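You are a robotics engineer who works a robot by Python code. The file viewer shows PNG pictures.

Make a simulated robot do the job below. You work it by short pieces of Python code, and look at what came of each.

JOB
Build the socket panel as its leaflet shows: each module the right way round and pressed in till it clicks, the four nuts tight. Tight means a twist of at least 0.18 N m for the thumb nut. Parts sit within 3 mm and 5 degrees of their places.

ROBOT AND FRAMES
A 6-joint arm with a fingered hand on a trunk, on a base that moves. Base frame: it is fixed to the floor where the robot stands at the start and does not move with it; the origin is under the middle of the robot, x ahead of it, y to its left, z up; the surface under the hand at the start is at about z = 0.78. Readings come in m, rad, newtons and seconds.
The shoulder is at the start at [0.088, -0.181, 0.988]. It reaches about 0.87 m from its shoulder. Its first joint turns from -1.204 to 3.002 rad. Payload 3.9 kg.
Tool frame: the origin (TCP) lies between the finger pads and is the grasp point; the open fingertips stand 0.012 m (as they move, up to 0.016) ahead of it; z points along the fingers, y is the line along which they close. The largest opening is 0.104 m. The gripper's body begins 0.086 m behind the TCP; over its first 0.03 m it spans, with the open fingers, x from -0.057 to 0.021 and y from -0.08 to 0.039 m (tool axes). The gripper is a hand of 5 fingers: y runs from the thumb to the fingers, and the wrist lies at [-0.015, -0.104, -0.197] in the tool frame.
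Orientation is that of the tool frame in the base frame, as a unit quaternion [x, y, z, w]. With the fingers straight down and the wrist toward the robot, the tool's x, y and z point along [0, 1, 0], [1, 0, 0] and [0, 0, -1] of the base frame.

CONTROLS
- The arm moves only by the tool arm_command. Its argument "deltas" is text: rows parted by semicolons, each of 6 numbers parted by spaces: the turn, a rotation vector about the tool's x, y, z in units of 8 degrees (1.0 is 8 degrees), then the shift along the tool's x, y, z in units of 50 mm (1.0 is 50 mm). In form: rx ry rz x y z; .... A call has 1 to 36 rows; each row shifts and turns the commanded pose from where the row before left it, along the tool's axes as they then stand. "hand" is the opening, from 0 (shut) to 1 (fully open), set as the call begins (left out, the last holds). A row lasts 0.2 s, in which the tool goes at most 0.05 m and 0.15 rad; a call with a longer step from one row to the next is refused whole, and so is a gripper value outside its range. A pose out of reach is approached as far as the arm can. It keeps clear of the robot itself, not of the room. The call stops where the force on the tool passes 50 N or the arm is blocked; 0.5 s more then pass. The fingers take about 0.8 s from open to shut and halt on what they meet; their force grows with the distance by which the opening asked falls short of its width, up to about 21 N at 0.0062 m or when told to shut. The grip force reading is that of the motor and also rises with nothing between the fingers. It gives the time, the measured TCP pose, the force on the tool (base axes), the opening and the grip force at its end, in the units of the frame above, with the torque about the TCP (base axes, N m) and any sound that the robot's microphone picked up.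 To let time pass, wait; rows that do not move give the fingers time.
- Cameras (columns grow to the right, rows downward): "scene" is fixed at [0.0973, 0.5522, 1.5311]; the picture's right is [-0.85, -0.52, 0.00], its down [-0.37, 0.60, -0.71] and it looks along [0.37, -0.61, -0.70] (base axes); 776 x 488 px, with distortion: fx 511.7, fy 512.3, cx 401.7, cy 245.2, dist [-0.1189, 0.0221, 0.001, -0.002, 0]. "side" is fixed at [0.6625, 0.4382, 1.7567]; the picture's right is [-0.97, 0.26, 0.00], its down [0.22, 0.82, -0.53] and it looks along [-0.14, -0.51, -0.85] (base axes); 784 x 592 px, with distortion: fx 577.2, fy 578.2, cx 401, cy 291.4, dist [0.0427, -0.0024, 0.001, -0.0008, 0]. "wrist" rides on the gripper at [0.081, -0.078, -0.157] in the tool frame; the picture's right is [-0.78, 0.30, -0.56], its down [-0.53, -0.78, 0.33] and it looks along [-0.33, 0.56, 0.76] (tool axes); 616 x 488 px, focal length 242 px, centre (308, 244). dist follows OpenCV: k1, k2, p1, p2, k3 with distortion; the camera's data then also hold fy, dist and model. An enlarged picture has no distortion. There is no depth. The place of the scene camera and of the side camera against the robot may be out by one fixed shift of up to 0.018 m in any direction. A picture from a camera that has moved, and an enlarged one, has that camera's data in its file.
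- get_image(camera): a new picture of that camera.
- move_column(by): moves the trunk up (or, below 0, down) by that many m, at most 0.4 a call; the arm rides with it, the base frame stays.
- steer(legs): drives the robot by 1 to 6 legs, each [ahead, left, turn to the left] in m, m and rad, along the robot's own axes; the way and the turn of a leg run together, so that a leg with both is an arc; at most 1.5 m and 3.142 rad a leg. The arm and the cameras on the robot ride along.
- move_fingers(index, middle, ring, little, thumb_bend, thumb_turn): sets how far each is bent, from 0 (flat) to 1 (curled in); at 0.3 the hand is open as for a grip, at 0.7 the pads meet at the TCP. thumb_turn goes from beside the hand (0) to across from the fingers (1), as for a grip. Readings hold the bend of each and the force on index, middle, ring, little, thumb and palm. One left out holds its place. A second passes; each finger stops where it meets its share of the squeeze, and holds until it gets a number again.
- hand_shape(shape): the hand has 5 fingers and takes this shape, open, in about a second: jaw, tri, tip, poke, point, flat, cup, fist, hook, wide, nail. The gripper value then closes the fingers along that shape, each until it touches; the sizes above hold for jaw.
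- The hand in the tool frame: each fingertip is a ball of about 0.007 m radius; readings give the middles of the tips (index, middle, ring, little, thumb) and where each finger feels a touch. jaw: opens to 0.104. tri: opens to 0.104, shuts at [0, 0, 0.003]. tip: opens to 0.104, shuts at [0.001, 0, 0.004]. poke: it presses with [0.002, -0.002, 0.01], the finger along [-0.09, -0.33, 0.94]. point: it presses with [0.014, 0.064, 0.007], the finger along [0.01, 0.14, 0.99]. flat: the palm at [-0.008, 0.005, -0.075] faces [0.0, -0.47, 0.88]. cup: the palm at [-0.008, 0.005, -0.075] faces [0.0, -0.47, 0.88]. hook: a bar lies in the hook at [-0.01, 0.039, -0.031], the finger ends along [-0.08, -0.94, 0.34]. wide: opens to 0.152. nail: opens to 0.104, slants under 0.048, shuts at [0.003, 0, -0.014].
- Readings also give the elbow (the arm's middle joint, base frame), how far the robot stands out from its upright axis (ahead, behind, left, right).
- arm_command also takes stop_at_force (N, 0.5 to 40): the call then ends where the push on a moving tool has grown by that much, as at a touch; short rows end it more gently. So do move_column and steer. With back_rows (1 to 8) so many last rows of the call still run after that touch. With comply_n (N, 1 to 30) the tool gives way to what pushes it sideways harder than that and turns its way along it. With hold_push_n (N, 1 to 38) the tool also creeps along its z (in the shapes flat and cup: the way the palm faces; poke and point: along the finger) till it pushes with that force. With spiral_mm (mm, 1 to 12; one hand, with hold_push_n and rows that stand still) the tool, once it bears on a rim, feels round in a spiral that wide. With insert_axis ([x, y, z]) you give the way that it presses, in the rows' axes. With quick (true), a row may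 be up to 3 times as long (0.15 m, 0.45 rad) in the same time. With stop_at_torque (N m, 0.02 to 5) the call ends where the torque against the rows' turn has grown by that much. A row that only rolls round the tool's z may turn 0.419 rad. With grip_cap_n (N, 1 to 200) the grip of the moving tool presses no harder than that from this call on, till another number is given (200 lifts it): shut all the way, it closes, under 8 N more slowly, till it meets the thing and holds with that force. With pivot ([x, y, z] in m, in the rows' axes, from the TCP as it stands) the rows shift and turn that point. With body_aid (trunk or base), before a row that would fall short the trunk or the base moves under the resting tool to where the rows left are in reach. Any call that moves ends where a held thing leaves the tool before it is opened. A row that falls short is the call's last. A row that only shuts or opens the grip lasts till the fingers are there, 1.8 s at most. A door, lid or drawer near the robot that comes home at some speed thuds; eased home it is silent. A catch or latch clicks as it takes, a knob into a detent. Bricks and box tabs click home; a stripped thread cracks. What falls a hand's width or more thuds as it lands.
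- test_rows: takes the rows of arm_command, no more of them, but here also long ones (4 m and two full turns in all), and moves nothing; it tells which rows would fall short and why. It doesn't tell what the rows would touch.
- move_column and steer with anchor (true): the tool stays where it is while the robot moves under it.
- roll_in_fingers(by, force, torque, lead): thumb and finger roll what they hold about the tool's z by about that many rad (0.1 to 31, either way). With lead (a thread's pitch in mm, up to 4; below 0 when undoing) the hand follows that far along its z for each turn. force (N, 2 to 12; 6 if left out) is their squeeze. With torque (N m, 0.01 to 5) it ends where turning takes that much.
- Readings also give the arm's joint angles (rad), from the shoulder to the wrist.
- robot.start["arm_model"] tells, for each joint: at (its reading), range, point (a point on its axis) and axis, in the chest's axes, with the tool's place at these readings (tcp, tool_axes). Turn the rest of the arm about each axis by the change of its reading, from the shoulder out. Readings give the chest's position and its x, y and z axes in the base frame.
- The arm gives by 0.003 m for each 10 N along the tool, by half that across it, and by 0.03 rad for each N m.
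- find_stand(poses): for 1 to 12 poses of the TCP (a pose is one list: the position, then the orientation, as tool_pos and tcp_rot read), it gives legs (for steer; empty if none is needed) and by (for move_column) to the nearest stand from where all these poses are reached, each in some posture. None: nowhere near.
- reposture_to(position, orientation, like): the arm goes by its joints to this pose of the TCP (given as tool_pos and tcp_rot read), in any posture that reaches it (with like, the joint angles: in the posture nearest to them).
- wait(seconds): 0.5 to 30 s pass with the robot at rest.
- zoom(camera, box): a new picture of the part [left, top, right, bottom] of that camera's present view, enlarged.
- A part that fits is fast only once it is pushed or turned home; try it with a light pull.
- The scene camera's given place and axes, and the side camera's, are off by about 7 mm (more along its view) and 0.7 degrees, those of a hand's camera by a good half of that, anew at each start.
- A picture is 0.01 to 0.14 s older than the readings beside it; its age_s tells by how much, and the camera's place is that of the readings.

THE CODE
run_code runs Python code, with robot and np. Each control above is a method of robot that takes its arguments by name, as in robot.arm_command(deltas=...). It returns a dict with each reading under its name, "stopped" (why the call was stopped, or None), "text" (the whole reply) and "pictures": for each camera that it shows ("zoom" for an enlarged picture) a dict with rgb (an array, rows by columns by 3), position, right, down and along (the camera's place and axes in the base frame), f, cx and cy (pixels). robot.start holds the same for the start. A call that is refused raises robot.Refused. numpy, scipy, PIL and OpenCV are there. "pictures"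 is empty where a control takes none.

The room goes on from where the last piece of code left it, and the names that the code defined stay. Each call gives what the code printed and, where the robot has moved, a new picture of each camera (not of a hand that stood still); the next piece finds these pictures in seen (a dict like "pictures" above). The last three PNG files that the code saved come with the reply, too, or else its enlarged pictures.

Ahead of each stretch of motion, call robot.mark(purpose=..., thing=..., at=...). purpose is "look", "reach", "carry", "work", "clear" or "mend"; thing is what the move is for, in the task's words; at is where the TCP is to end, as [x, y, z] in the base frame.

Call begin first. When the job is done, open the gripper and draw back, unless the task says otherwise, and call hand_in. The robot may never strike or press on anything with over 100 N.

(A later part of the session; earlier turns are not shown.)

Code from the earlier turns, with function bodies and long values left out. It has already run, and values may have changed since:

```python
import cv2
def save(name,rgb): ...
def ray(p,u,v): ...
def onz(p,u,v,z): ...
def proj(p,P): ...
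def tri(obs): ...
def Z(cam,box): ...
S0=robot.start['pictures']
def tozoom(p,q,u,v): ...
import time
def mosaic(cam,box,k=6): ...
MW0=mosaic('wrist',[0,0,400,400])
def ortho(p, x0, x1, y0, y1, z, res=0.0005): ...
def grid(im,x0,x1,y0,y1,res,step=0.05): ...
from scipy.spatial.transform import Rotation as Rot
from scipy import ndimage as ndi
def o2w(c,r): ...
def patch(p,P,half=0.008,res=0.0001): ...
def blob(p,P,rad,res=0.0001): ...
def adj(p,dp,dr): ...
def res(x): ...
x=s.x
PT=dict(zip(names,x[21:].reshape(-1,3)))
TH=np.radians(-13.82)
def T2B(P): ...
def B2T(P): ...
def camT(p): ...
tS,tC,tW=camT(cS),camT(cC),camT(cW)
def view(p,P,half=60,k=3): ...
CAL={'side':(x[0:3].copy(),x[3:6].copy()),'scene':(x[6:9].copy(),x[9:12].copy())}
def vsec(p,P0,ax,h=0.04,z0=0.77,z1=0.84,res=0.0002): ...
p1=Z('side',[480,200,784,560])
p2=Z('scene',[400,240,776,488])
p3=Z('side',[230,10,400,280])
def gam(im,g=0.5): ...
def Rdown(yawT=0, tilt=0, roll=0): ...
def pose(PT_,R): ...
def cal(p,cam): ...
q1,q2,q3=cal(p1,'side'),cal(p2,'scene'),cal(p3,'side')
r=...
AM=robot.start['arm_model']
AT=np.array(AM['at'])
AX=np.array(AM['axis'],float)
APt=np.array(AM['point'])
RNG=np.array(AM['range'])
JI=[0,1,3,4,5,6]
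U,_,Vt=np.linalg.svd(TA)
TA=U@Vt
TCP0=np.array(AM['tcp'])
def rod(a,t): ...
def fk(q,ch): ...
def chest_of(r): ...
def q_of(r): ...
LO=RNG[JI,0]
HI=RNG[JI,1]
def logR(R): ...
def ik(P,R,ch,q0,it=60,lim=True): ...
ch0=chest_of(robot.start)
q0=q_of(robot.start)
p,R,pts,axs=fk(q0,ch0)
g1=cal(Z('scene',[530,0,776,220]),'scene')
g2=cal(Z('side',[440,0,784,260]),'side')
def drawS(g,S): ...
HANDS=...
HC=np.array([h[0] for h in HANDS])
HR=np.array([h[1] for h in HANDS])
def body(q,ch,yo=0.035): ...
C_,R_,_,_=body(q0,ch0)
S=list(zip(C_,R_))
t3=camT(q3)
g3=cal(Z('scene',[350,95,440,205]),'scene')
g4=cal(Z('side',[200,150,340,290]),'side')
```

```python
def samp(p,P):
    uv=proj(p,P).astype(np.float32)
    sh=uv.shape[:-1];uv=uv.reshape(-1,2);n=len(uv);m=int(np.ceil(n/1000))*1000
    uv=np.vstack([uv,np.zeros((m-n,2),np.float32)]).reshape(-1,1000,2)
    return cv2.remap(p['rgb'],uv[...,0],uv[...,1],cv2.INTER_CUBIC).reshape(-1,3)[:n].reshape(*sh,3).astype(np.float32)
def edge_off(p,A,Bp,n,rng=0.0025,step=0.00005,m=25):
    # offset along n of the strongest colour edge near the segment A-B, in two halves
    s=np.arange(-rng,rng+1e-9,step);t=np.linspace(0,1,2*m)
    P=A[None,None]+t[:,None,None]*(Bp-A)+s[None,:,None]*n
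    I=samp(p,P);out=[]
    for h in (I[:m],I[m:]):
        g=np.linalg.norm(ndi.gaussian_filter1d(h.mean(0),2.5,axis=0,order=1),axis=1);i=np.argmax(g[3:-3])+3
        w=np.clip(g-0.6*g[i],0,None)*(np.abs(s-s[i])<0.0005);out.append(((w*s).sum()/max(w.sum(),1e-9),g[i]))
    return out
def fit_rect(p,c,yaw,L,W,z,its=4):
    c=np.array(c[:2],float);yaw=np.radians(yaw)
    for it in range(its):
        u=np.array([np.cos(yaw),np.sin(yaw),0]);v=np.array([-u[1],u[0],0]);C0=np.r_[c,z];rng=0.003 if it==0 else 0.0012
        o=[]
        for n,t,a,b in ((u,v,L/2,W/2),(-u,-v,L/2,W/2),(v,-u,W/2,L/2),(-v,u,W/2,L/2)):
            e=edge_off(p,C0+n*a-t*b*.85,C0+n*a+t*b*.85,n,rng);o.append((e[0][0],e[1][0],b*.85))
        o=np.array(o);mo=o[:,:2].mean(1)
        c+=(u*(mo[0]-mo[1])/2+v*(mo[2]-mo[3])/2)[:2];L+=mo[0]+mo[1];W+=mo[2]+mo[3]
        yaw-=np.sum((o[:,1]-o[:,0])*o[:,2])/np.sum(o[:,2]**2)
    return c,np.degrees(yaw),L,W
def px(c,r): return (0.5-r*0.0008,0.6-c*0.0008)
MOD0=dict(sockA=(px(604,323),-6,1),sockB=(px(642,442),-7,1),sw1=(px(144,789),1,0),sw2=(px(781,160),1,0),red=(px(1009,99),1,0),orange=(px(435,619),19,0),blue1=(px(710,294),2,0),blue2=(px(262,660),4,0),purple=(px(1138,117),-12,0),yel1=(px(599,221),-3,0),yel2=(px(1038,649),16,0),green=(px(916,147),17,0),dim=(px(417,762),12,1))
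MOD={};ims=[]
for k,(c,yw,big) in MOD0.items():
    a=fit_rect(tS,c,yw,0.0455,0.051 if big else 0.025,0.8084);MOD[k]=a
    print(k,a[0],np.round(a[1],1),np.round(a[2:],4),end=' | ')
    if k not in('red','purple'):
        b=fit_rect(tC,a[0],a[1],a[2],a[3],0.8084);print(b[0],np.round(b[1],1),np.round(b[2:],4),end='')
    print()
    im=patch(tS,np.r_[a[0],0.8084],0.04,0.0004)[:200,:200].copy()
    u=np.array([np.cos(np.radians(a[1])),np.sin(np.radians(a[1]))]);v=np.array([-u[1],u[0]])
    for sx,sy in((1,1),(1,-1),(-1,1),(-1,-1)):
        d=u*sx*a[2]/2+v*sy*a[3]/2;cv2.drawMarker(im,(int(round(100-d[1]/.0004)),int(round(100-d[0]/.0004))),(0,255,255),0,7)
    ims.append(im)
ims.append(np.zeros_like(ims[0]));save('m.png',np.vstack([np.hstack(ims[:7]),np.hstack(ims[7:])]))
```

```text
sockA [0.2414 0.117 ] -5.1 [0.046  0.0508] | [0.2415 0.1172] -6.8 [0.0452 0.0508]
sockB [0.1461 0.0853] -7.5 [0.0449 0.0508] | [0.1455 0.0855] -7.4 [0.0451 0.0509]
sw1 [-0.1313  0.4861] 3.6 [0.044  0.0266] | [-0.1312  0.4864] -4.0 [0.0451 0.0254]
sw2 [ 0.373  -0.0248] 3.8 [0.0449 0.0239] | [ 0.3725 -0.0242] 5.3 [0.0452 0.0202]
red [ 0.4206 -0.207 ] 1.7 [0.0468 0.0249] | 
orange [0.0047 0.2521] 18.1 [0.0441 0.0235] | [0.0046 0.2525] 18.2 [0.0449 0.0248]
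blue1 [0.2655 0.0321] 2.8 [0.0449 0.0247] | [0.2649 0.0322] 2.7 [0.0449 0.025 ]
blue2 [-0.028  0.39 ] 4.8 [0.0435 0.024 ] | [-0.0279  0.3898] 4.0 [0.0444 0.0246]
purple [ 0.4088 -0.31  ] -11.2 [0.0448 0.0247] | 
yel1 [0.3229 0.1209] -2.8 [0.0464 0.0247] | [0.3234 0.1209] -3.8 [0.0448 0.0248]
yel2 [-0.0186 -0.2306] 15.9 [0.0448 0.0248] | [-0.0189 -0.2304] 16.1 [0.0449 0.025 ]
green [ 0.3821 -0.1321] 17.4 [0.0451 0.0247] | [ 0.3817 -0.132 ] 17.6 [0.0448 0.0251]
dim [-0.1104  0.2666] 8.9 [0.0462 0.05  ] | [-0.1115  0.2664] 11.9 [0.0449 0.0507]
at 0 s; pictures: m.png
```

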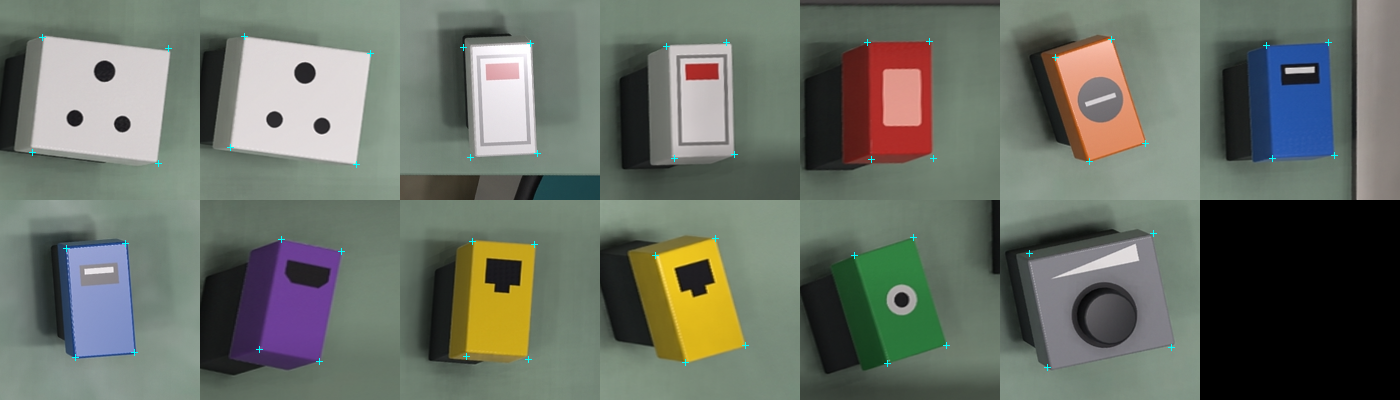

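```python
from scipy.optimize import minimize
MOD=dict(sockA=(0.2415,0.1171,-6.8),sockB=(0.1456,0.0855,-7.4),sw1=(-0.1312,0.4858,1.5),sw2=(0.3727,-0.0248,1.7),red=(0.4215,-0.207,1.2),orange=(0.0047,0.2523,18.2),blue1=(0.2652,0.0321,2.7),blue2=(-0.028,0.3899,4.2),purple=(0.4088,-0.310,-11.2),yel1=(0.3234,0.1209,-3.8),yel2=(-0.0188,-0.2305,16),green=(0.382,-0.132,17.5),dim=(-0.1115,0.2664,11.9))
NUT={k:B2T(PT[k])[:2] for k in('n1','n2','n3','n4')}
def sd_poly(P2,V):
    d=np.full(len(P2),1e9);ins=np.ones(len(P2),bool)
    for i in range(len(V)):
        a=V[i];e=V[(i+1)%len(V)]-a;w=P2-a;t=np.clip(w@e/(e@e),0,1);d=np.minimum(d,np.linalg.norm(w-t[:,None]*e,axis=1));ins&=(e[0]*w[:,1]-e[1]*w[:,0])>0
    return np.where(ins,-d,d)
def sd_prism(C,V,y0,y1):
    a=sd_poly(C[:,[0,2]],V);b=np.maximum(y0-C[:,1],C[:,1]-y1)
    return np.hypot(np.maximum(a,0),np.maximum(b,0))+np.minimum(np.maximum(a,b),0)
VB=np.array([(0.127,0.782),(0.133,0.78),(0.288,1.042),(0.282,1.046)]);VS=np.array([(0.135,0.78),(0.314,0.78),(0.278,1.025)]);VT=np.array([(-0.169,0.70),(0.47,0.70),(0.47,0.7795),(-0.169,0.7795)])
VZ=np.array([(-0.16,0.70),(0.47,0.70),(0.47,0.812),(-0.16,0.812)])
def envd(CT,Rr):
    return np.stack([sd_prism(CT,VB,-0.438,-0.008)-Rr,sd_prism(CT,VS,-0.355,-0.092)-Rr,0.468-CT[:,0]-Rr,sd_prism(CT,VZ,-1.5,0.543)-Rr])
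def chest_model(st,hyp=0):
    X,Y,h,dz=st;hb=h+TH;pitch=np.radians(17.5)*(1-hyp*dz/0.343)
    Rz=rod([0,0,1],hb);pos=T2B([X,Y,0])+Rz@np.array([0.0557*(1-hyp*dz/0.343),0,0.999+dz])
    return pos,Rz@rod([0,1,0],pitch)
PED=np.array([(0.22,0.09),(0.205,0.125),(0.165,0.15),(0.11,0.158),(-0.2,0.158),(-0.26,0.1)]);PED=np.vstack([PED,PED*[1,-1]])
def pedgap(st): return -0.168-(st[0]+PED[:,0]*np.cos(st[2])-PED[:,1]*np.sin(st[2]))
def selfd(C,Rr,ch):
    L=(C[4:]-ch[0])@ch[1];b=np.abs(L-[0,0,-0.06])-[0.09,0.1,0.15]
    d1=np.linalg.norm(np.maximum(b,0),axis=1)+np.minimum(b.max(1),0)-Rr[4:]
    d2=np.linalg.norm(L-[0.02,0,0.28],axis=1)-0.115-Rr[4:]
    return np.r_[d1,d2]
rng_=np.random.default_rng(0)
def search(name,yaw0,tiltmax,rollrng,hyp=0,n=12,hr=(-0.3,1.9),z=0.804,dzr=(0,0.32)):
    m=MOD[name];P=T2B([m[0],m[1],z]);out=[]
    def parts(v):
        ch=chest_model(v[:4],hyp);C,Rr,p,R=body(v[4:10],ch);return ch,C,Rr,p,R
    def eq(v):
        ch=chest_model(v[:4],hyp);p,R,_,_=fk(v[4:10],ch);return np.r_[p-P,0.2*logR(R@Rdown(m[2]+yaw0,np.degrees(v[10]),np.degrees(v[11])).T)]
    def ineq(v):
        ch,C,Rr,p,R=parts(v);e=envd(B2T(C),Rr);e[3,-4:]+=0.03
        return np.r_[e.min(0)-v[12],pedgap(v[:4])-0.015,selfd(C,Rr,ch)-0.01]
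    bd=[(-0.7,-0.3),(-0.7,0.6),hr,dzr]+[(l+0.12,h-0.12) for l,h in zip(LO,HI)]+[(-np.radians(tiltmax),np.radians(tiltmax)),tuple(np.radians(rollrng)),(-0.2,0.04)]
    for t in range(n):
        v=np.array([rng_.uniform(*b) for b in bd]);v[0]=-0.38;v[1]=m[1]+rng_.uniform(-0.3,0.4);v[12]=-0.05
        v[4:10],_=ik(P,Rdown(m[2]+yaw0,np.degrees(v[10]),np.degrees(v[11])),chest_model(v[:4],hyp),v[4:10],25)
        s=minimize(lambda v:-v[12]+0.004*(v[11]**2+v[10]**2),v,method='SLSQP',bounds=bd,constraints=[dict(type='eq',fun=eq),dict(type='ineq',fun=ineq)],options=dict(maxiter=50,ftol=1e-5))
        if np.abs(eq(s.x)).max()<1e-3 and ineq(s.x).min()>-1e-3: out.append(s.x)
    out.sort(key=lambda v:-v[12]);return out
t0=time.time()
for nm in('red',):
    for yaw0 in(0,90,-90,180):
        o=search(nm,yaw0,8,(-45,45),n=8)
        for v in o[:3]: print(nm,yaw0,'cl %.3f'%v[12],'st',v[:4].round(2),'q',v[4:10].round(2),'tilt/roll',np.degrees(v[10:12]).round())
        print(time.time()-t0)
```

```text
red 0 cl -0.029 st [-0.39 -0.09  1.1   0.32] q [ 0.15  1.08  0.37 -1.45  0.55  2.88] tilt/roll [ 7. -0.]
red 0 cl -0.029 st [-0.42 -0.19  0.57  0.26] q [ 1.41  0.39  0.15  2.74  0.78 -2.83] tilt/roll [  2. -23.]
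red 0 cl -0.030 st [-0.42 -0.05  0.56  0.27] q [ 1.31  0.56  0.15  0.5  -0.67 -0.13] tilt/roll [3. 6.]
6.491331338882446
red 90 cl -0.000 st [-0.34 -0.48  1.58  0.3 ] q [ 0.34  1.14  0.5   1.81 -0.89 -1.34] tilt/roll [ 8. -8.]
red 90 cl -0.003 st [-0.39 -0.32  1.12  0.24] q [ 1.24  0.92  0.15  1.03 -1.2  -1.61] tilt/roll [ 8. -7.]
red 90 cl -0.007 st [-0.35 -0.19  1.61  0.22] q [ 2.85  1.94  0.15 -0.37 -1.41 -2.07] tilt/roll [  8. -11.]
13.820502758026123
red -90 cl 0.002 st [-0.35 -0.29  1.46  0.31] q [-0.11  1.2   0.77 -2.18  1.13 -0.54] tilt/roll [ 8. 22.]
red -90 cl 0.002 st [-0.41 -0.21  0.94  0.16] q [-0.91  2.26  0.92 -1.12  0.9  -0.65] tilt/roll [ 8. 22.]
red -90 cl -0.005 st [-0.41  0.29  0.91  0.  ] q [ 1.06  1.37  0.15  0.11 -0.97  1.47] tilt/roll [-8. 20.]
19.81968355178833
31.927810668945312
at 0 s; pictures: none, as the robot has not moved
```

```python
g5=cal(Z('scene',[100,340,340,488]),'scene');save('g5.png',gam(g5['rgb'],0.6))
g6=cal(Z('side',[100,480,250,592]),'side');save('g6.png',gam(g6['rgb'],0.6))
import os;print(os.cpu_count())
t0=time.time()
for nm in('red',):
    for yaw0 in(0,90,-90):
        o=search(nm,yaw0,25,(-70,70),n=16)
        for v in o[:5]: print(nm,yaw0,'cl %.3f'%v[12],'st',v[:4].round(2),'q',v[4:10].round(2),'tilt/roll',np.degrees(v[10:12]).round())
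        print(time.time()-t0)
```

```text
2
red 0 cl -0.008 st [-0.35 -0.51  1.6   0.32] q [ 0.25  1.11  0.59 -2.4   0.78 -2.18] tilt/roll [ 1. -5.]
red 0 cl -0.009 st [-0.38 -0.68  1.23  0.02] q [ 1.29  0.82  0.76 -2.73  1.11 -2.33] tilt/roll [ 2. 29.]
red 0 cl -0.010 st [-0.38 -0.7   1.59  0.06] q [-0.52  1.69  0.76 -0.6   0.26 -2.47] tilt/roll [ 3. 39.]
red 0 cl -0.010 st [-0.34 -0.54  1.58  0.32] q [ 0.75  1.01  0.24 -2.73  0.82 -2.43] tilt/roll [  4. -11.]
red 0 cl -0.018 st [-0.35 -0.7   1.53  0.23] q [ 0.42  0.99  0.78  2.74  0.04 -0.6 ] tilt/roll [-11.  58.]
12.490633726119995
red 90 cl 0.000 st [-0.41 -0.12  1.28  0.13] q [-0.63  1.62  0.39  2.74 -1.19 -1.76] tilt/roll [23. -8.]
red 90 cl 0.000 st [-0.36 -0.27  1.54  0.29] q [-0.45  1.31  0.63  2.41 -0.82 -1.52] tilt/roll [23. -8.]
red 90 cl 0.000 st [-0.4  -0.12  1.31  0.16] q [-0.21  1.46  0.31  2.42 -1.25 -1.8 ] tilt/roll [17. -8.]
red 90 cl 0.000 st [-0.36 -0.42  1.39  0.3 ] q [ 1.    0.97  0.16  1.1  -1.03 -1.47] tilt/roll [16. -8.]
red 90 cl -0.000 st [-0.41 -0.3   0.95  0.09] q [-1.03  2.31  0.44 -2.74 -1.13 -1.67] tilt/roll [ 6. -8.]
21.988362073898315
red -90 cl 0.003 st [-0.35 -0.38  1.46  0.3 ] q [-0.05  1.22  0.81 -2.02  1.01 -0.52] tilt/roll [24. 22.]
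red -90 cl 0.003 st [-0.36 -0.35  1.67  0.32] q [-0.48  1.21  0.6  -1.54  0.79 -0.69] tilt/roll [21. 22.]
red -90 cl 0.003 st [-0.38 -0.47  1.32  0.14] q [-0.86  2.1   0.8  -0.95  0.98 -0.57] tilt/roll [19. 22.]
red -90 cl 0.003 st [-0.41 -0.26  0.89  0.19] q [-1.03  2.34  0.86 -0.81  0.74 -0.75] tilt/roll [19. 22.]
red -90 cl 0.003 st [-0.34 -0.41  1.57  0.32] q [-0.03  1.17  0.67 -2.07  1.05 -0.54] tilt/roll [19. 22.]
36.94120526313782
at 0 s; pictures: g5.png, g6.png
```

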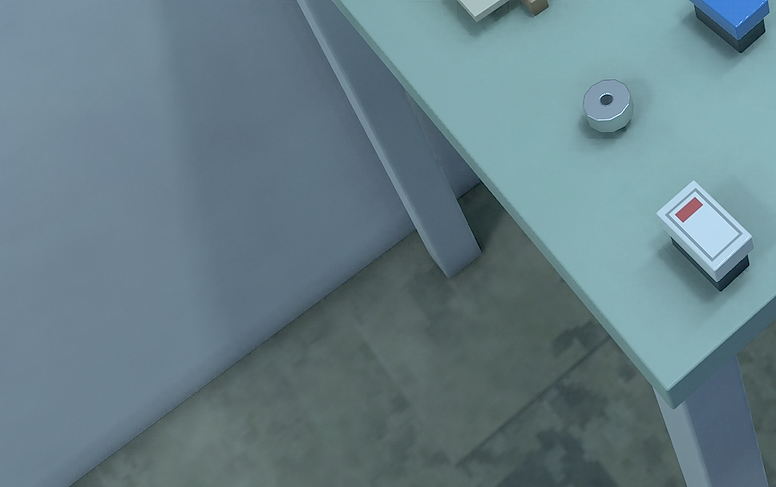

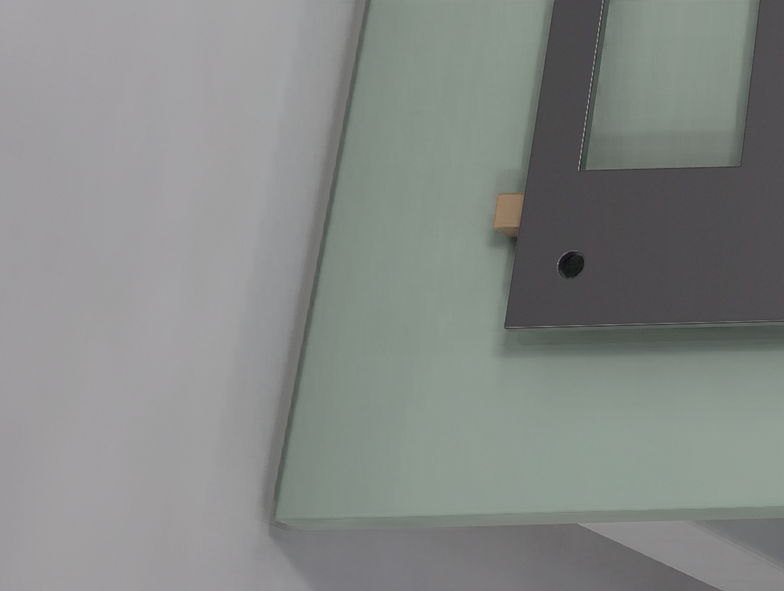

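```python
for uv in [(70,486),(240,360),(415,231),(480,182),(449,279),(481,251)]: print(B2T(onz(g5,*uv,0.0)))
print(B2T(onz(g6,275,522,0.7795)),B2T(onz(g6,370,0,0.7795)))
k1=cal(Z('side',[440,0,570,98]),'side');k2=cal(Z('scene',[530,0,660,90]),'scene');k3=Z('wrist',[240,170,616,470])
def toolgrid(g,p,R,pts,col=(255,0,0)):
    im=gam(g['rgb'],0.7).copy()
    for c in pts:
        uv=proj(g,p+R@np.array(c));d=(p+R@np.array(c)-g['position'])@g['along'];cv2.circle(im,(int(uv[0]),int(uv[1])),int(g['f']*0.007/d),col,1)
    return im
pS=np.array(robot.start['tool_pos']);RS=Rot.from_quat(robot.start['tcp_rot']).as_matrix()
for n,g in(('k1',k1),('k2',k2),('k3',k3)): save(n+'.png',toolgrid(g,pS,RS,robot.start['fingertips']))
```

```text
[0.471  0.8848 0.    ]
[0.4706 0.716  0.    ]
[0.4695 0.5207 0.    ]
[0.4701 0.441  0.    ]
[0.3978 0.5232 0.    ]
[0.401 0.483 0.   ]
[0.4696 0.5438 0.7795] [0.47   0.3973 0.7795]
at 0 s; pictures: k1.png, k2.png, k3.png
```

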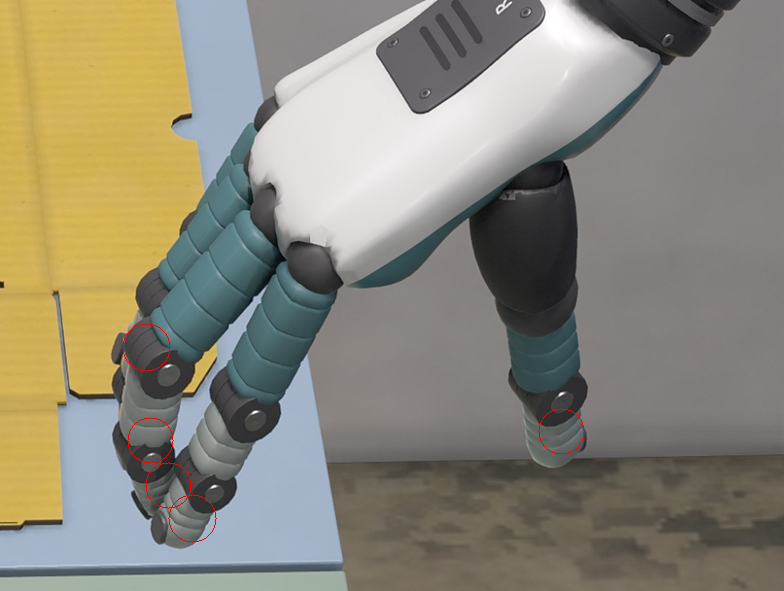

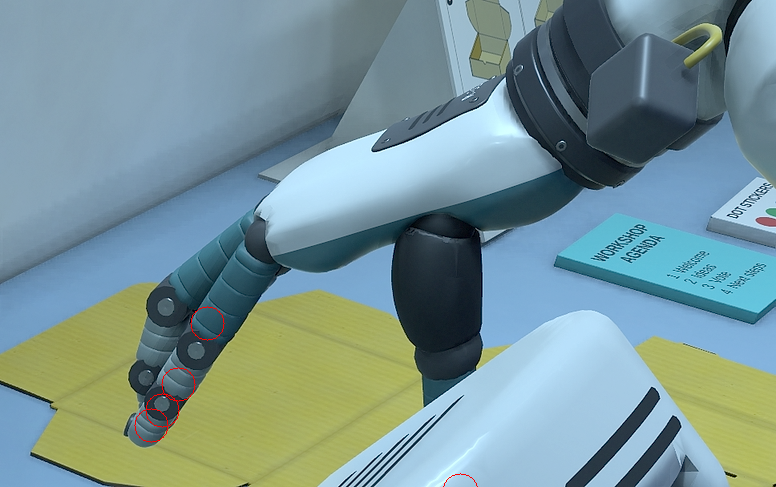

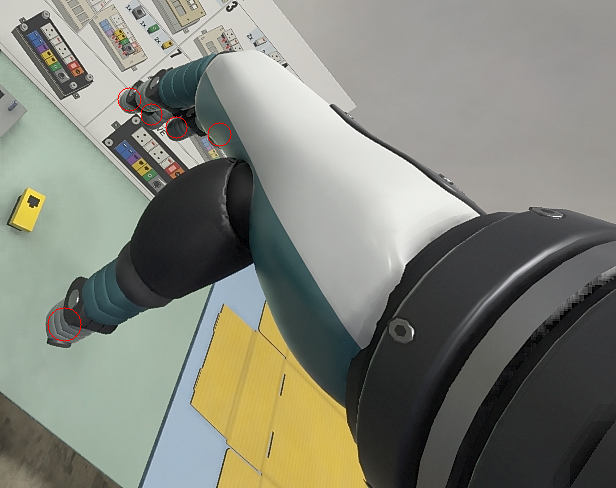

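```python
KS={i:np.array([[0,-AX[i][2],AX[i][1]],[AX[i][2],0,-AX[i][0]],[-AX[i][1],AX[i][0],0]]) for i in JI}
def fkb(Q):
    N=len(Q);R=np.broadcast_to(np.eye(3),(N,3,3));t=np.zeros((N,3));pts=np.empty((N,6,3));axs=np.empty((N,6,3))
    for n,i in enumerate(JI):
        pts[:,n]=R@APt[i]+t;axs[:,n]=R@AX[i];a=(Q[:,n]-AT[i])[:,None,None]
        R=R@(np.eye(3)+np.sin(a)*KS[i]+(1-np.cos(a))*(KS[i]@KS[i]));t=pts[:,n]-R@APt[i]
    return R@TCP0+t,R@TA,pts,axs
def ikb(P,R,Q,it=30):
    # targets in chest axes
    Q=Q.copy();E=np.ones(len(Q));act=np.arange(len(Q))
    for k in range(it):
        p,Rt,pts,axs=fkb(Q[act]);e=np.hstack([P[act]-p,0.25*Rot.from_matrix(R[act]@Rt.transpose(0,2,1)).as_rotvec()]);n=np.linalg.norm(e,axis=1);E[act]=n
        J=np.concatenate([np.cross(axs,p[:,None]-pts),0.25*axs],2)
        dq=(J@np.linalg.solve(J.transpose(0,2,1)@J+(1e-5+0.02*n**2)[:,None,None]*np.eye(6),e[...,None]))[...,0]
        Q[act]=np.clip(Q[act]+dq*np.minimum(1,0.6/(np.abs(dq).max(1)+1e-12))[:,None],LO,HI);act=act[n>1e-4]
        if not len(act): break
    return Q,E
ARR=np.r_[[.06,.055,.048,.048,.05,.055,.055],[.05,.05],[.048,.048,.044,.036,.036,.04,.048,.052],[.045,.048,.043,.038]]
def bodyb(Q):
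    p,R,pts,axs=fkb(Q);sh,el,j5,w6,j7=[pts[:,i] for i in(1,2,3,4,5)];a5=axs[:,3]
    w5=j5+a5*((w6-j5)*a5).sum(1)[:,None];f0=j5+a5*((el-j5)*a5).sum(1)[:,None]
    C=[sh+(el-sh)*t for t in np.linspace(0,1,7)]+[el+axs[:,2]*.035,el-axs[:,2]*.035]+[f0+(w5-f0)*t for t in np.linspace(0.15,1,8)]+[w5-axs[:,4]*.015,w6,(w6+j7)/2,j7]
    return np.concatenate([np.stack(C,1),HC@R.transpose(0,2,1)+p[:,None]],1),np.r_[ARR,HR]
def selfb(L,Rr):
    L=L[:,4:];b=np.abs(L-[0,0,-0.06])-[0.09,0.1,0.15]
    d1=np.linalg.norm(np.maximum(b,0),axis=2)+np.minimum(b.max(2),0)-Rr[4:]
    d2=np.linalg.norm(L-[0.04,0,0.27],axis=2)-0.11-Rr[4:]
    return np.minimum(d1,d2).min(1)
def clearb(Q,cp,cR,full=False):
    L,Rr=bodyb(Q);C=B2T(L@np.swapaxes(cR,-1,-2)+(cp[:,None] if cp.ndim==2 else cp));N,M=C.shape[:2]
    e=envd(C.reshape(-1,3),np.tile(Rr,N)).reshape(4,N,M);e[3,:,-4:]+=0.03
    if full: return e
    return e.min((0,2)),selfb(L,Rr)
def stance(Y,hdeg,dz,back=0.0):
    h=np.radians(hdeg);return (-0.168-0.025-back-(PED[:,0]*np.cos(h)-PED[:,1]*np.sin(h)).max(),Y,h,dz)
TASK={}
for k in('sockA','sockB','sw1','orange','blue1','blue2','yel1','yel2','dim'): TASK[k]=((MOD[k][0],MOD[k][1],0.805),Rdown(MOD[k][2]))
TASK['carrier']=((0.112,0.348,0.795),Rdown());TASK['cover']=((0.3326,0.348,0.795),Rdown())
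for k,v in dict(hFL=(.036,.09),hFR=(.036,-.09),hNL=(-.036,.09),hNR=(-.036,-.09),sNL=(-.058,.132),sFR=(.058,-.132),sNR=(-.026,-.132)).items(): TASK[k]=((*v,0.825),Rdown())
for k,v in NUT.items(): TASK[k]=((*v,0.792),Rdown())
SEEDS=np.array([[0.3,0.6,1.4,0,-1.2,0],[0.3,0.6,1.4,2.8,1.2,2.8],[0.3,0.6,1.4,-2.8,1.2,-2.8],[0.3,1.2,1.4,1.2,-1.2,0.3],[0.2,1.3,1.4,-1.5,1.2,-2.5],[-0.6,1.5,1.4,1.5,-0.5,0.5],[-0.6,1.5,1.4,-1.5,0.5,-2.5]])
def evalst(STS,TASK,hyp=0,seeds=SEEDS):
    ch=[chest_model(s,hyp) for s in STS];cp=np.array([c[0] for c in ch]);cR=np.array([c[1] for c in ch]);out={}
    ns=len(seeds);cp_=np.repeat(cp,ns,0);cR_=np.repeat(cR,ns,0)
    for k,(P,R) in TASK.items():
        Pc=((T2B(P)-cp_)[:,None]@cR_)[:,0];Rc=cR_.transpose(0,2,1)@R
        Q,E=ikb(Pc,Rc,np.tile(seeds,(len(STS),1)),25);cl,sf=clearb(Q,cp_,cR_)
        mg=np.minimum(Q-LO,HI-Q).min(1)
        out[k]=(Q.reshape(-1,ns,6),(E<1e-3).reshape(-1,ns),cl.reshape(-1,ns),sf.reshape(-1,ns),mg.reshape(-1,ns))
    return out
STS=[stance(Y,h,dz,b) for Y in np.arange(-0.3,0.61,0.1) for h in(-20,0,20,40,60,90) for dz in(0.1,0.2,0.3) for b in(0,0.08)]
t0=time.time();EV=evalst(STS,TASK);print(time.time()-t0)
def report(STS,EV,n=12):
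    ok={k:(v[1]&(v[2]>0.01)&(v[3]>0.0)&(v[4]>0.1)).any(1) for k,v in EV.items()};sc=sum(v.astype(int) for v in ok.values())
    for i in np.argsort(-sc)[:n]: print(np.round(STS[i],2),sc[i],[k for k in ok if not ok[k][i]])
report(STS,EV)
```

```text
16.69925355911255
[-0.35 -0.3   1.57  0.3 ] 13 ['sw1', 'blue1', 'blue2', 'carrier', 'cover', 'n1', 'n2', 'n3', 'n4']
[-0.41  0.5   0.    0.3 ] 13 ['sw1', 'blue1', 'blue2', 'yel1', 'yel2', 'carrier', 'n1', 'n2', 'n3']
[-0.49  0.5   0.    0.3 ] 13 ['sw1', 'blue1', 'blue2', 'yel1', 'yel2', 'cover', 'n1', 'n2', 'n3']
[-0.43 -0.3   1.57  0.3 ] 11 ['sw1', 'blue1', 'blue2', 'yel2', 'carrier', 'cover', 'hFR', 'sFR', 'n1', 'n2', 'n3']
[-0.41  0.4   0.    0.3 ] 11 ['sw1', 'orange', 'blue1', 'blue2', 'dim', 'carrier', 'hNR', 'sNR', 'n1', 'n2', 'n3']
[-0.49  0.4   0.    0.3 ] 11 ['sw1', 'orange', 'blue1', 'blue2', 'yel1', 'dim', 'carrier', 'cover', 'n1', 'n2', 'n3']
[-0.35 -0.2   1.57  0.3 ] 11 ['sw1', 'blue1', 'yel2', 'dim', 'cover', 'sNL', 'sFR', 'n1', 'n2', 'n3', 'n4']
[-0.43 -0.2   1.57  0.3 ] 11 ['sw1', 'blue1', 'yel2', 'cover', 'hFR', 'sFR', 'sNR', 'n1', 'n2', 'n3', 'n4']
[-0.49 -0.1   1.05  0.3 ] 11 ['sw1', 'blue1', 'yel2', 'dim', 'cover', 'sNL', 'sFR', 'n1', 'n2', 'n3', 'n4']
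[-0.43  0.6  -0.35  0.2 ] 11 ['sw1', 'blue1', 'blue2', 'yel1', 'yel2', 'carrier', 'cover', 'sFR', 'n1', 'n2', 'n3']
[-0.43  0.5  -0.35  0.2 ] 10 ['sw1', 'orange', 'blue1', 'blue2', 'yel1', 'yel2', 'dim', 'carrier', 'cover', 'n1', 'n2', 'n3']
[-0.43  0.5   0.35  0.3 ] 10 ['sw1', 'blue1', 'yel2', 'hFL', 'hFR', 'hNL', 'hNR', 'sNL', 'n1', 'n2', 'n3', 'n4']
at 0 s; pictures: none, as the robot has not moved
```

```python
def reachmap(dz,yaw,hyp=0,z=0.81,tilt=0,roll=0):
    xs=np.arange(0.9,-0.3,-0.03);ys=np.arange(0.4,-0.95,-0.03);X,Y=np.meshgrid(xs,ys,indexing='ij');P=np.stack([X,Y,np.full_like(X,z)],-1).reshape(-1,3)
    pitch=np.radians(17.5)*(1-hyp*dz/0.343);cp=np.array([0.0557*(1-hyp*dz/0.343),0,0.999+dz]);cR=rod([0,1,0],pitch)
    R=Rdown(yaw-np.degrees(TH),tilt,roll);ns=len(SEEDS)
    Q,E=ikb(np.repeat((P-cp)@cR,ns,0),np.broadcast_to(cR.T@R,(len(P)*ns,3,3)),np.tile(SEEDS,(len(P),1)),25)
    L,Rr=bodyb(Q);sf=selfb(L,Rr);zc=((L@cR.T+cp)[:,:21,2]-Rr[:21]).min(1)
    ok=(E<1e-3)&(sf>0)&(zc>0.83)&(np.minimum(Q-LO,HI-Q).min(1)>0.08)
    im=np.zeros((len(P),3),np.uint8)+30
    for c,m in enumerate([(Q[:,4]<0),(Q[:,4]>0)&(Q[:,3]>0),(Q[:,4]>0)&(Q[:,3]<0)]): im[(ok&m).reshape(-1,ns).any(1),c]=230
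    im=cv2.resize(im.reshape(len(xs),len(ys),3),None,fx=6,fy=6,interpolation=0)
    for x_ in(0,.2,.4,.6,.8):
        for y_ in(.2,0,-.2,-.4,-.6,-.8): cv2.drawMarker(im,(int((0.4-y_)/.03*6+3),int((0.9-x_)/.03*6+3)),(255,255,255),0,12 if x_==0 and y_==0 else 3)
    cv2.putText(im,'dz%.2f yaw%d'%(dz,yaw),(2,12),0,0.45,(255,255,0),1);im[:,0]=255;im[0]=255
    return im
save('r.png',np.vstack([np.hstack([reachmap(dz,yw) for yw in(40,0,-30,-60,-90)]) for dz in(0,0.12,0.22,0.32)]))
```

```text
at 0 s; pictures: r.png
```

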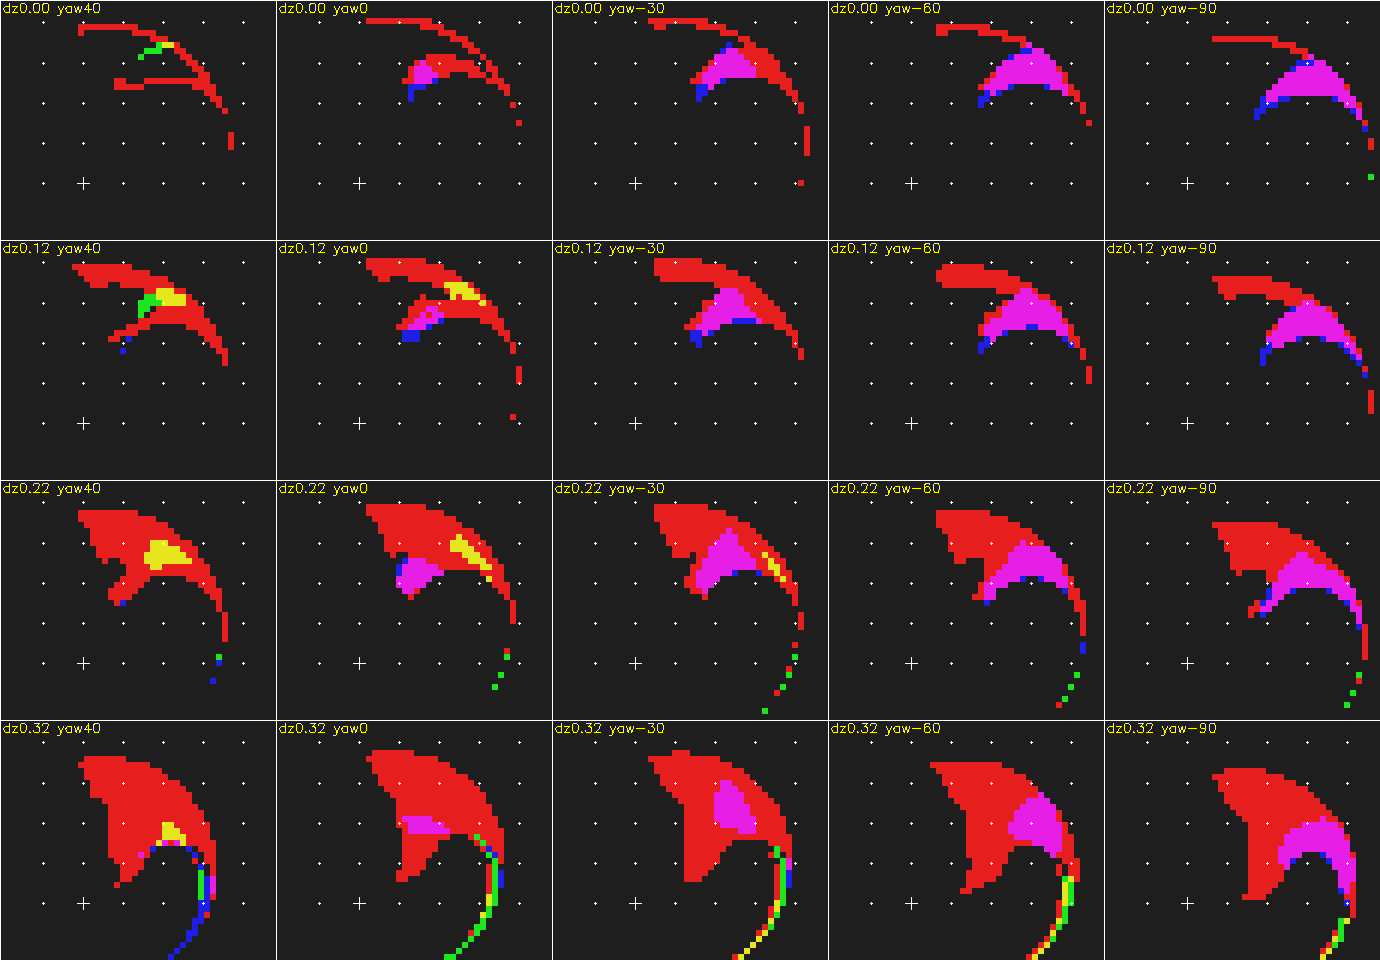

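```python
def show(r):
    p=np.array(r['tool_pos']);print('t',r['time_s'],'stop',r['stopped'],'T',B2T(p),'F',r['wrist_force'],'M',r['torque'],'w',r['width'],'ff',r['finger forces'])
robot.mark(purpose='reach',thing='carrier plate',at=[0.281,-0.359,1.39])
r=robot.move_column(by=0.30);print(r['text']);last=r
```

```text
time_s: 4.5
tool_pos: [0.2769, -0.3585, 1.3898]
tcp_rot: [0.707, 0.707, 0.0, 0.002]
wrist_force: [-0.2, 0.0, 0.4]
torque: [0.01, 0.01, 0.01]
width: 0.1038
finger_force: 0.0
shape: jaw
bend: [0.3, 0.3, 0.3, 0.3, 0.3, 0.97]
finger forces: [0.0, 0.0, 0.0, 0.0, 0.1, 0.0]
fingertips: [[0.0063, 0.0577, 0.0026], [-0.0106, 0.059, 0.0036], [-0.0273, 0.0592, 0.0], [-0.0432, 0.057, -0.0196], [-0.0006, -0.0592, 0.0016]]
joint angles: [0.831, 2.077, 0.0, 2.281, 2.073, -1.395, 0.614]
elbow: [-0.0843, -0.4699, 1.4424]
trunk travel left (down, up): [-0.415, 0.043]
robot x, y, heading: [-0.0043, -0.0028, 0.003]
stands out: [0.353, 0.284, 0.284, 0.556]
chest position: [-0.0293, -0.0044, 1.3118]
chest axes: [[1.0, 0.0, -0.0049], [0.0, 1.0, 0.0033], [0.0049, -0.0033, 1.0]]
at 4 s; pictures: scene, wrist, side
```

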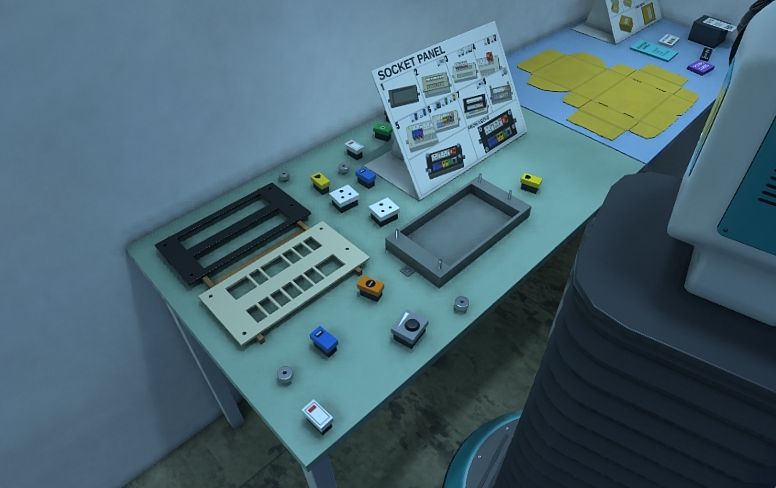

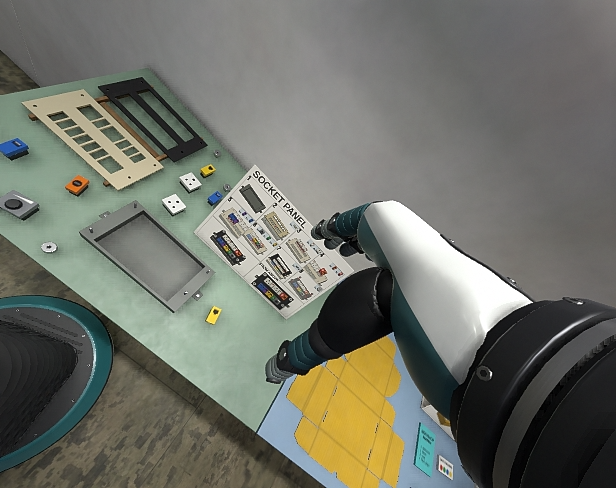

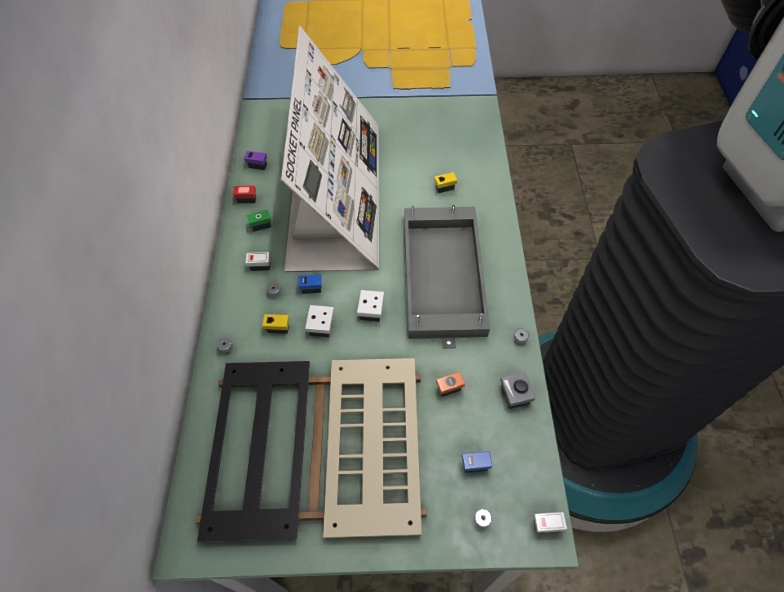

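```python
q1=cal(Z('side',[500,100,784,500]),'side');q2=cal(Z('scene',[430,120,776,488]),'scene')
save('p1.png',gam(q1['rgb']));save('p2.png',gam(q2['rgb']))
MW1=mosaic('wrist',[0,50,290,340]);MW1['pose']=(np.array(last['tool_pos']),Rot.from_quat(last['tcp_rot']).as_matrix())
MW0['pose']=(pS,RS)
for m in (MW0,MW1):
    p_,R_=m['pose'];print(R_.T@(m['position']-p_),R_.T@m['right'],R_.T@m['down'],R_.T@m['along'])
w1=camT(adj(MW1,x[12:15],x[15:18]))
B=(-0.2,0.5,-0.45,0.6);save('o3.png',grid(ortho(w1,*B,0.8084,0.0008),*B,0.0008))
```

```text
[ 0.0808 -0.0774 -0.1579] [-0.776   0.2948 -0.5575] [-0.5346 -0.7765  0.3335] [-0.3346  0.5569  0.7601]
[ 0.0806 -0.0755 -0.1584] [-0.7757  0.2971 -0.5567] [-0.5357 -0.7763  0.3321] [-0.3334  0.5559  0.7614]
at 4 s; pictures: p1.png, p2.png, o3.png
```

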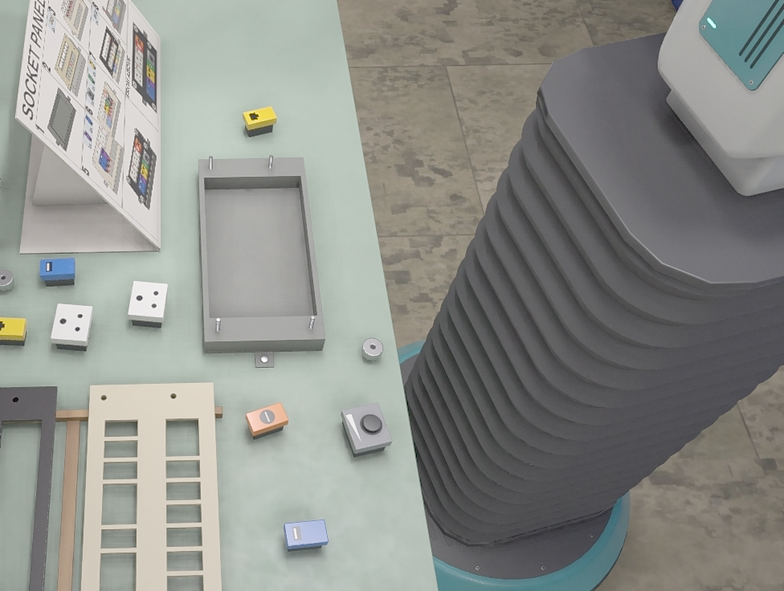

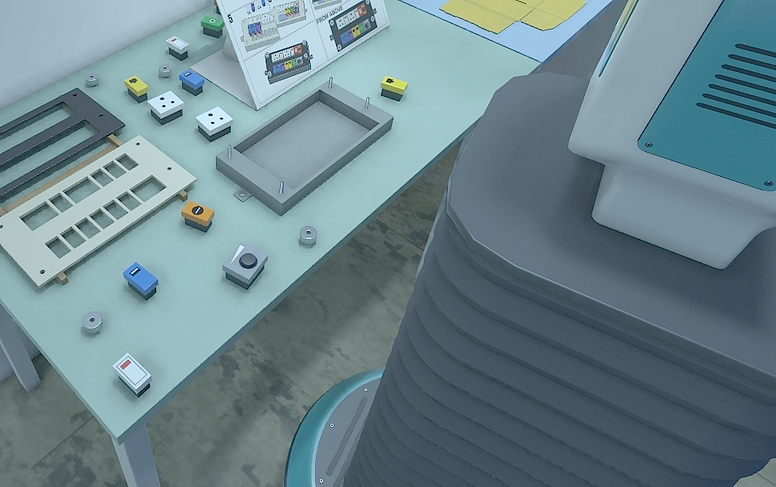

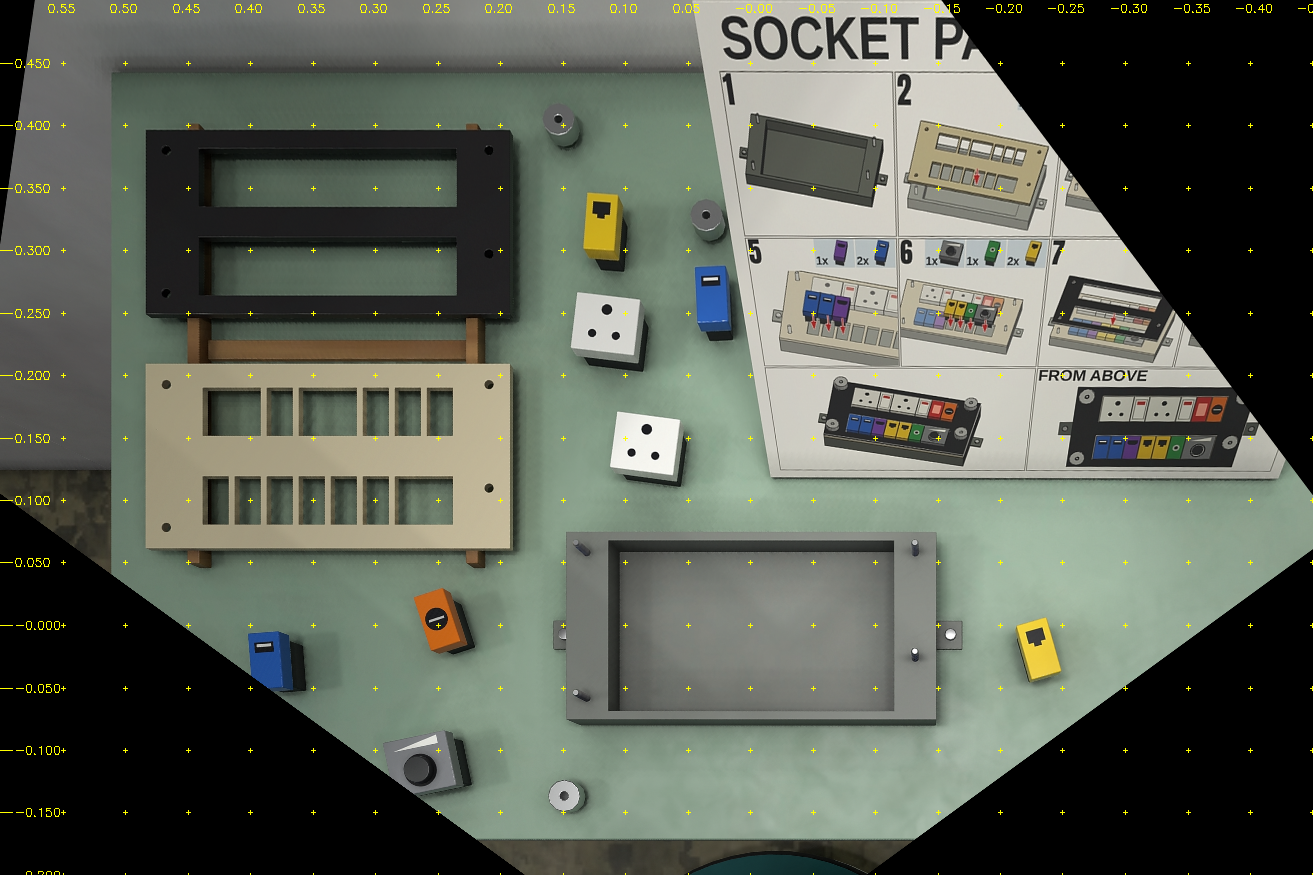

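```python
for a_,b_ in [((540,93),(497,92)),((553,62),(512,78)),((672,268),(447,208)),((716,281),(472,240)),((625,230),(449,185))]:
    P,e=tri([(q1,*a_),(q2,*b_)]);print(P,round(e[0],4))
def chest_model(st,hyp=0):
    X,Y,h,dz=st;hb=h+TH;pitch=np.radians(0.3+17.2*np.clip(1-dz/0.30,0,2))
    Rz=rod([0,0,1],hb);pos=T2B([X,Y,0])+Rz@np.array([-0.0264+0.273*np.sin(pitch),-0.001,0.7386+dz+0.273*np.cos(pitch)])
    return pos,Rz@rod([0,1,0],pitch)
st_now=(*B2T([-0.0043,-0.0028,0])[:2],0.003-TH,0.3);print(st_now,chest_model(st_now))
def reachmap(dz,yaw,z=0.81,tilt=0,roll=0):
    xs=np.arange(0.9,-0.3,-0.03);ys=np.arange(0.4,-0.95,-0.03);X,Y=np.meshgrid(xs,ys,indexing='ij');P=np.stack([X,Y,np.full_like(X,z)],-1).reshape(-1,3)
    cp,cR=chest_model((*B2T([0,0,0])[:2],-TH,dz))
    R=Rdown(yaw-np.degrees(TH),tilt,roll);ns=len(SEEDS)
    Q,E=ikb(np.repeat((P-cp)@cR,ns,0),np.broadcast_to(cR.T@R,(len(P)*ns,3,3)),np.tile(SEEDS,(len(P),1)),25)
    L,Rr=bodyb(Q);sf=selfb(L,Rr);zc=((L@cR.T+cp)[:,:21,2]-Rr[:21]).min(1)
    ok=(E<1e-3)&(sf>0)&(zc>0.83)&(np.minimum(Q-LO,HI-Q).min(1)>0.08)
    im=np.zeros((len(P),3),np.uint8)+30
    for c,m in enumerate([(Q[:,4]<0),(Q[:,4]>0)&(Q[:,3]>0),(Q[:,4]>0)&(Q[:,3]<0)]): im[(ok&m).reshape(-1,ns).any(1),c]=230
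    im=cv2.resize(im.reshape(len(xs),len(ys),3),None,fx=6,fy=6,interpolation=0)
    for x_ in(0,.2,.4,.6,.8):
        for y_ in(.2,0,-.2,-.4,-.6,-.8): cv2.drawMarker(im,(int((0.4-y_)/.03*6+3),int((0.9-x_)/.03*6+3)),(255,255,255),0,12 if x_==0 and y_==0 else 3)
    cv2.putText(im,'dz%.2f yaw%d'%(dz,yaw),(2,12),0,0.45,(255,255,0),1);im[:,0]=255;im[0]=255
    return im
save('r.png',np.vstack([np.hstack([reachmap(dz,yw) for yw in(20,0,-30,-60,-90)]) for dz in(0.18,0.25,0.3)]))
```

```text
[ 0.1498 -0.1101  1.0744] 0.009
[ 0.1385 -0.1229  1.0967] 0.0145
[0.1441 0.1276 1.0913] 0.0012
[0.113  0.1508 1.0899] 0.0019
[0.152  0.0721 1.0725] 0.0056
(np.float64(-0.45913609346129514), np.float64(0.07838571567330398), np.float64(0.24420450262561635), 0.3) (array([-0.0293, -0.0039,  1.3116]), array([[ 1.    , -0.003 ,  0.0052],
       [ 0.003 ,  1.    ,  0.    ],
       [-0.0052,  0.    ,  1.    ]]))
at 4 s; pictures: r.png
```

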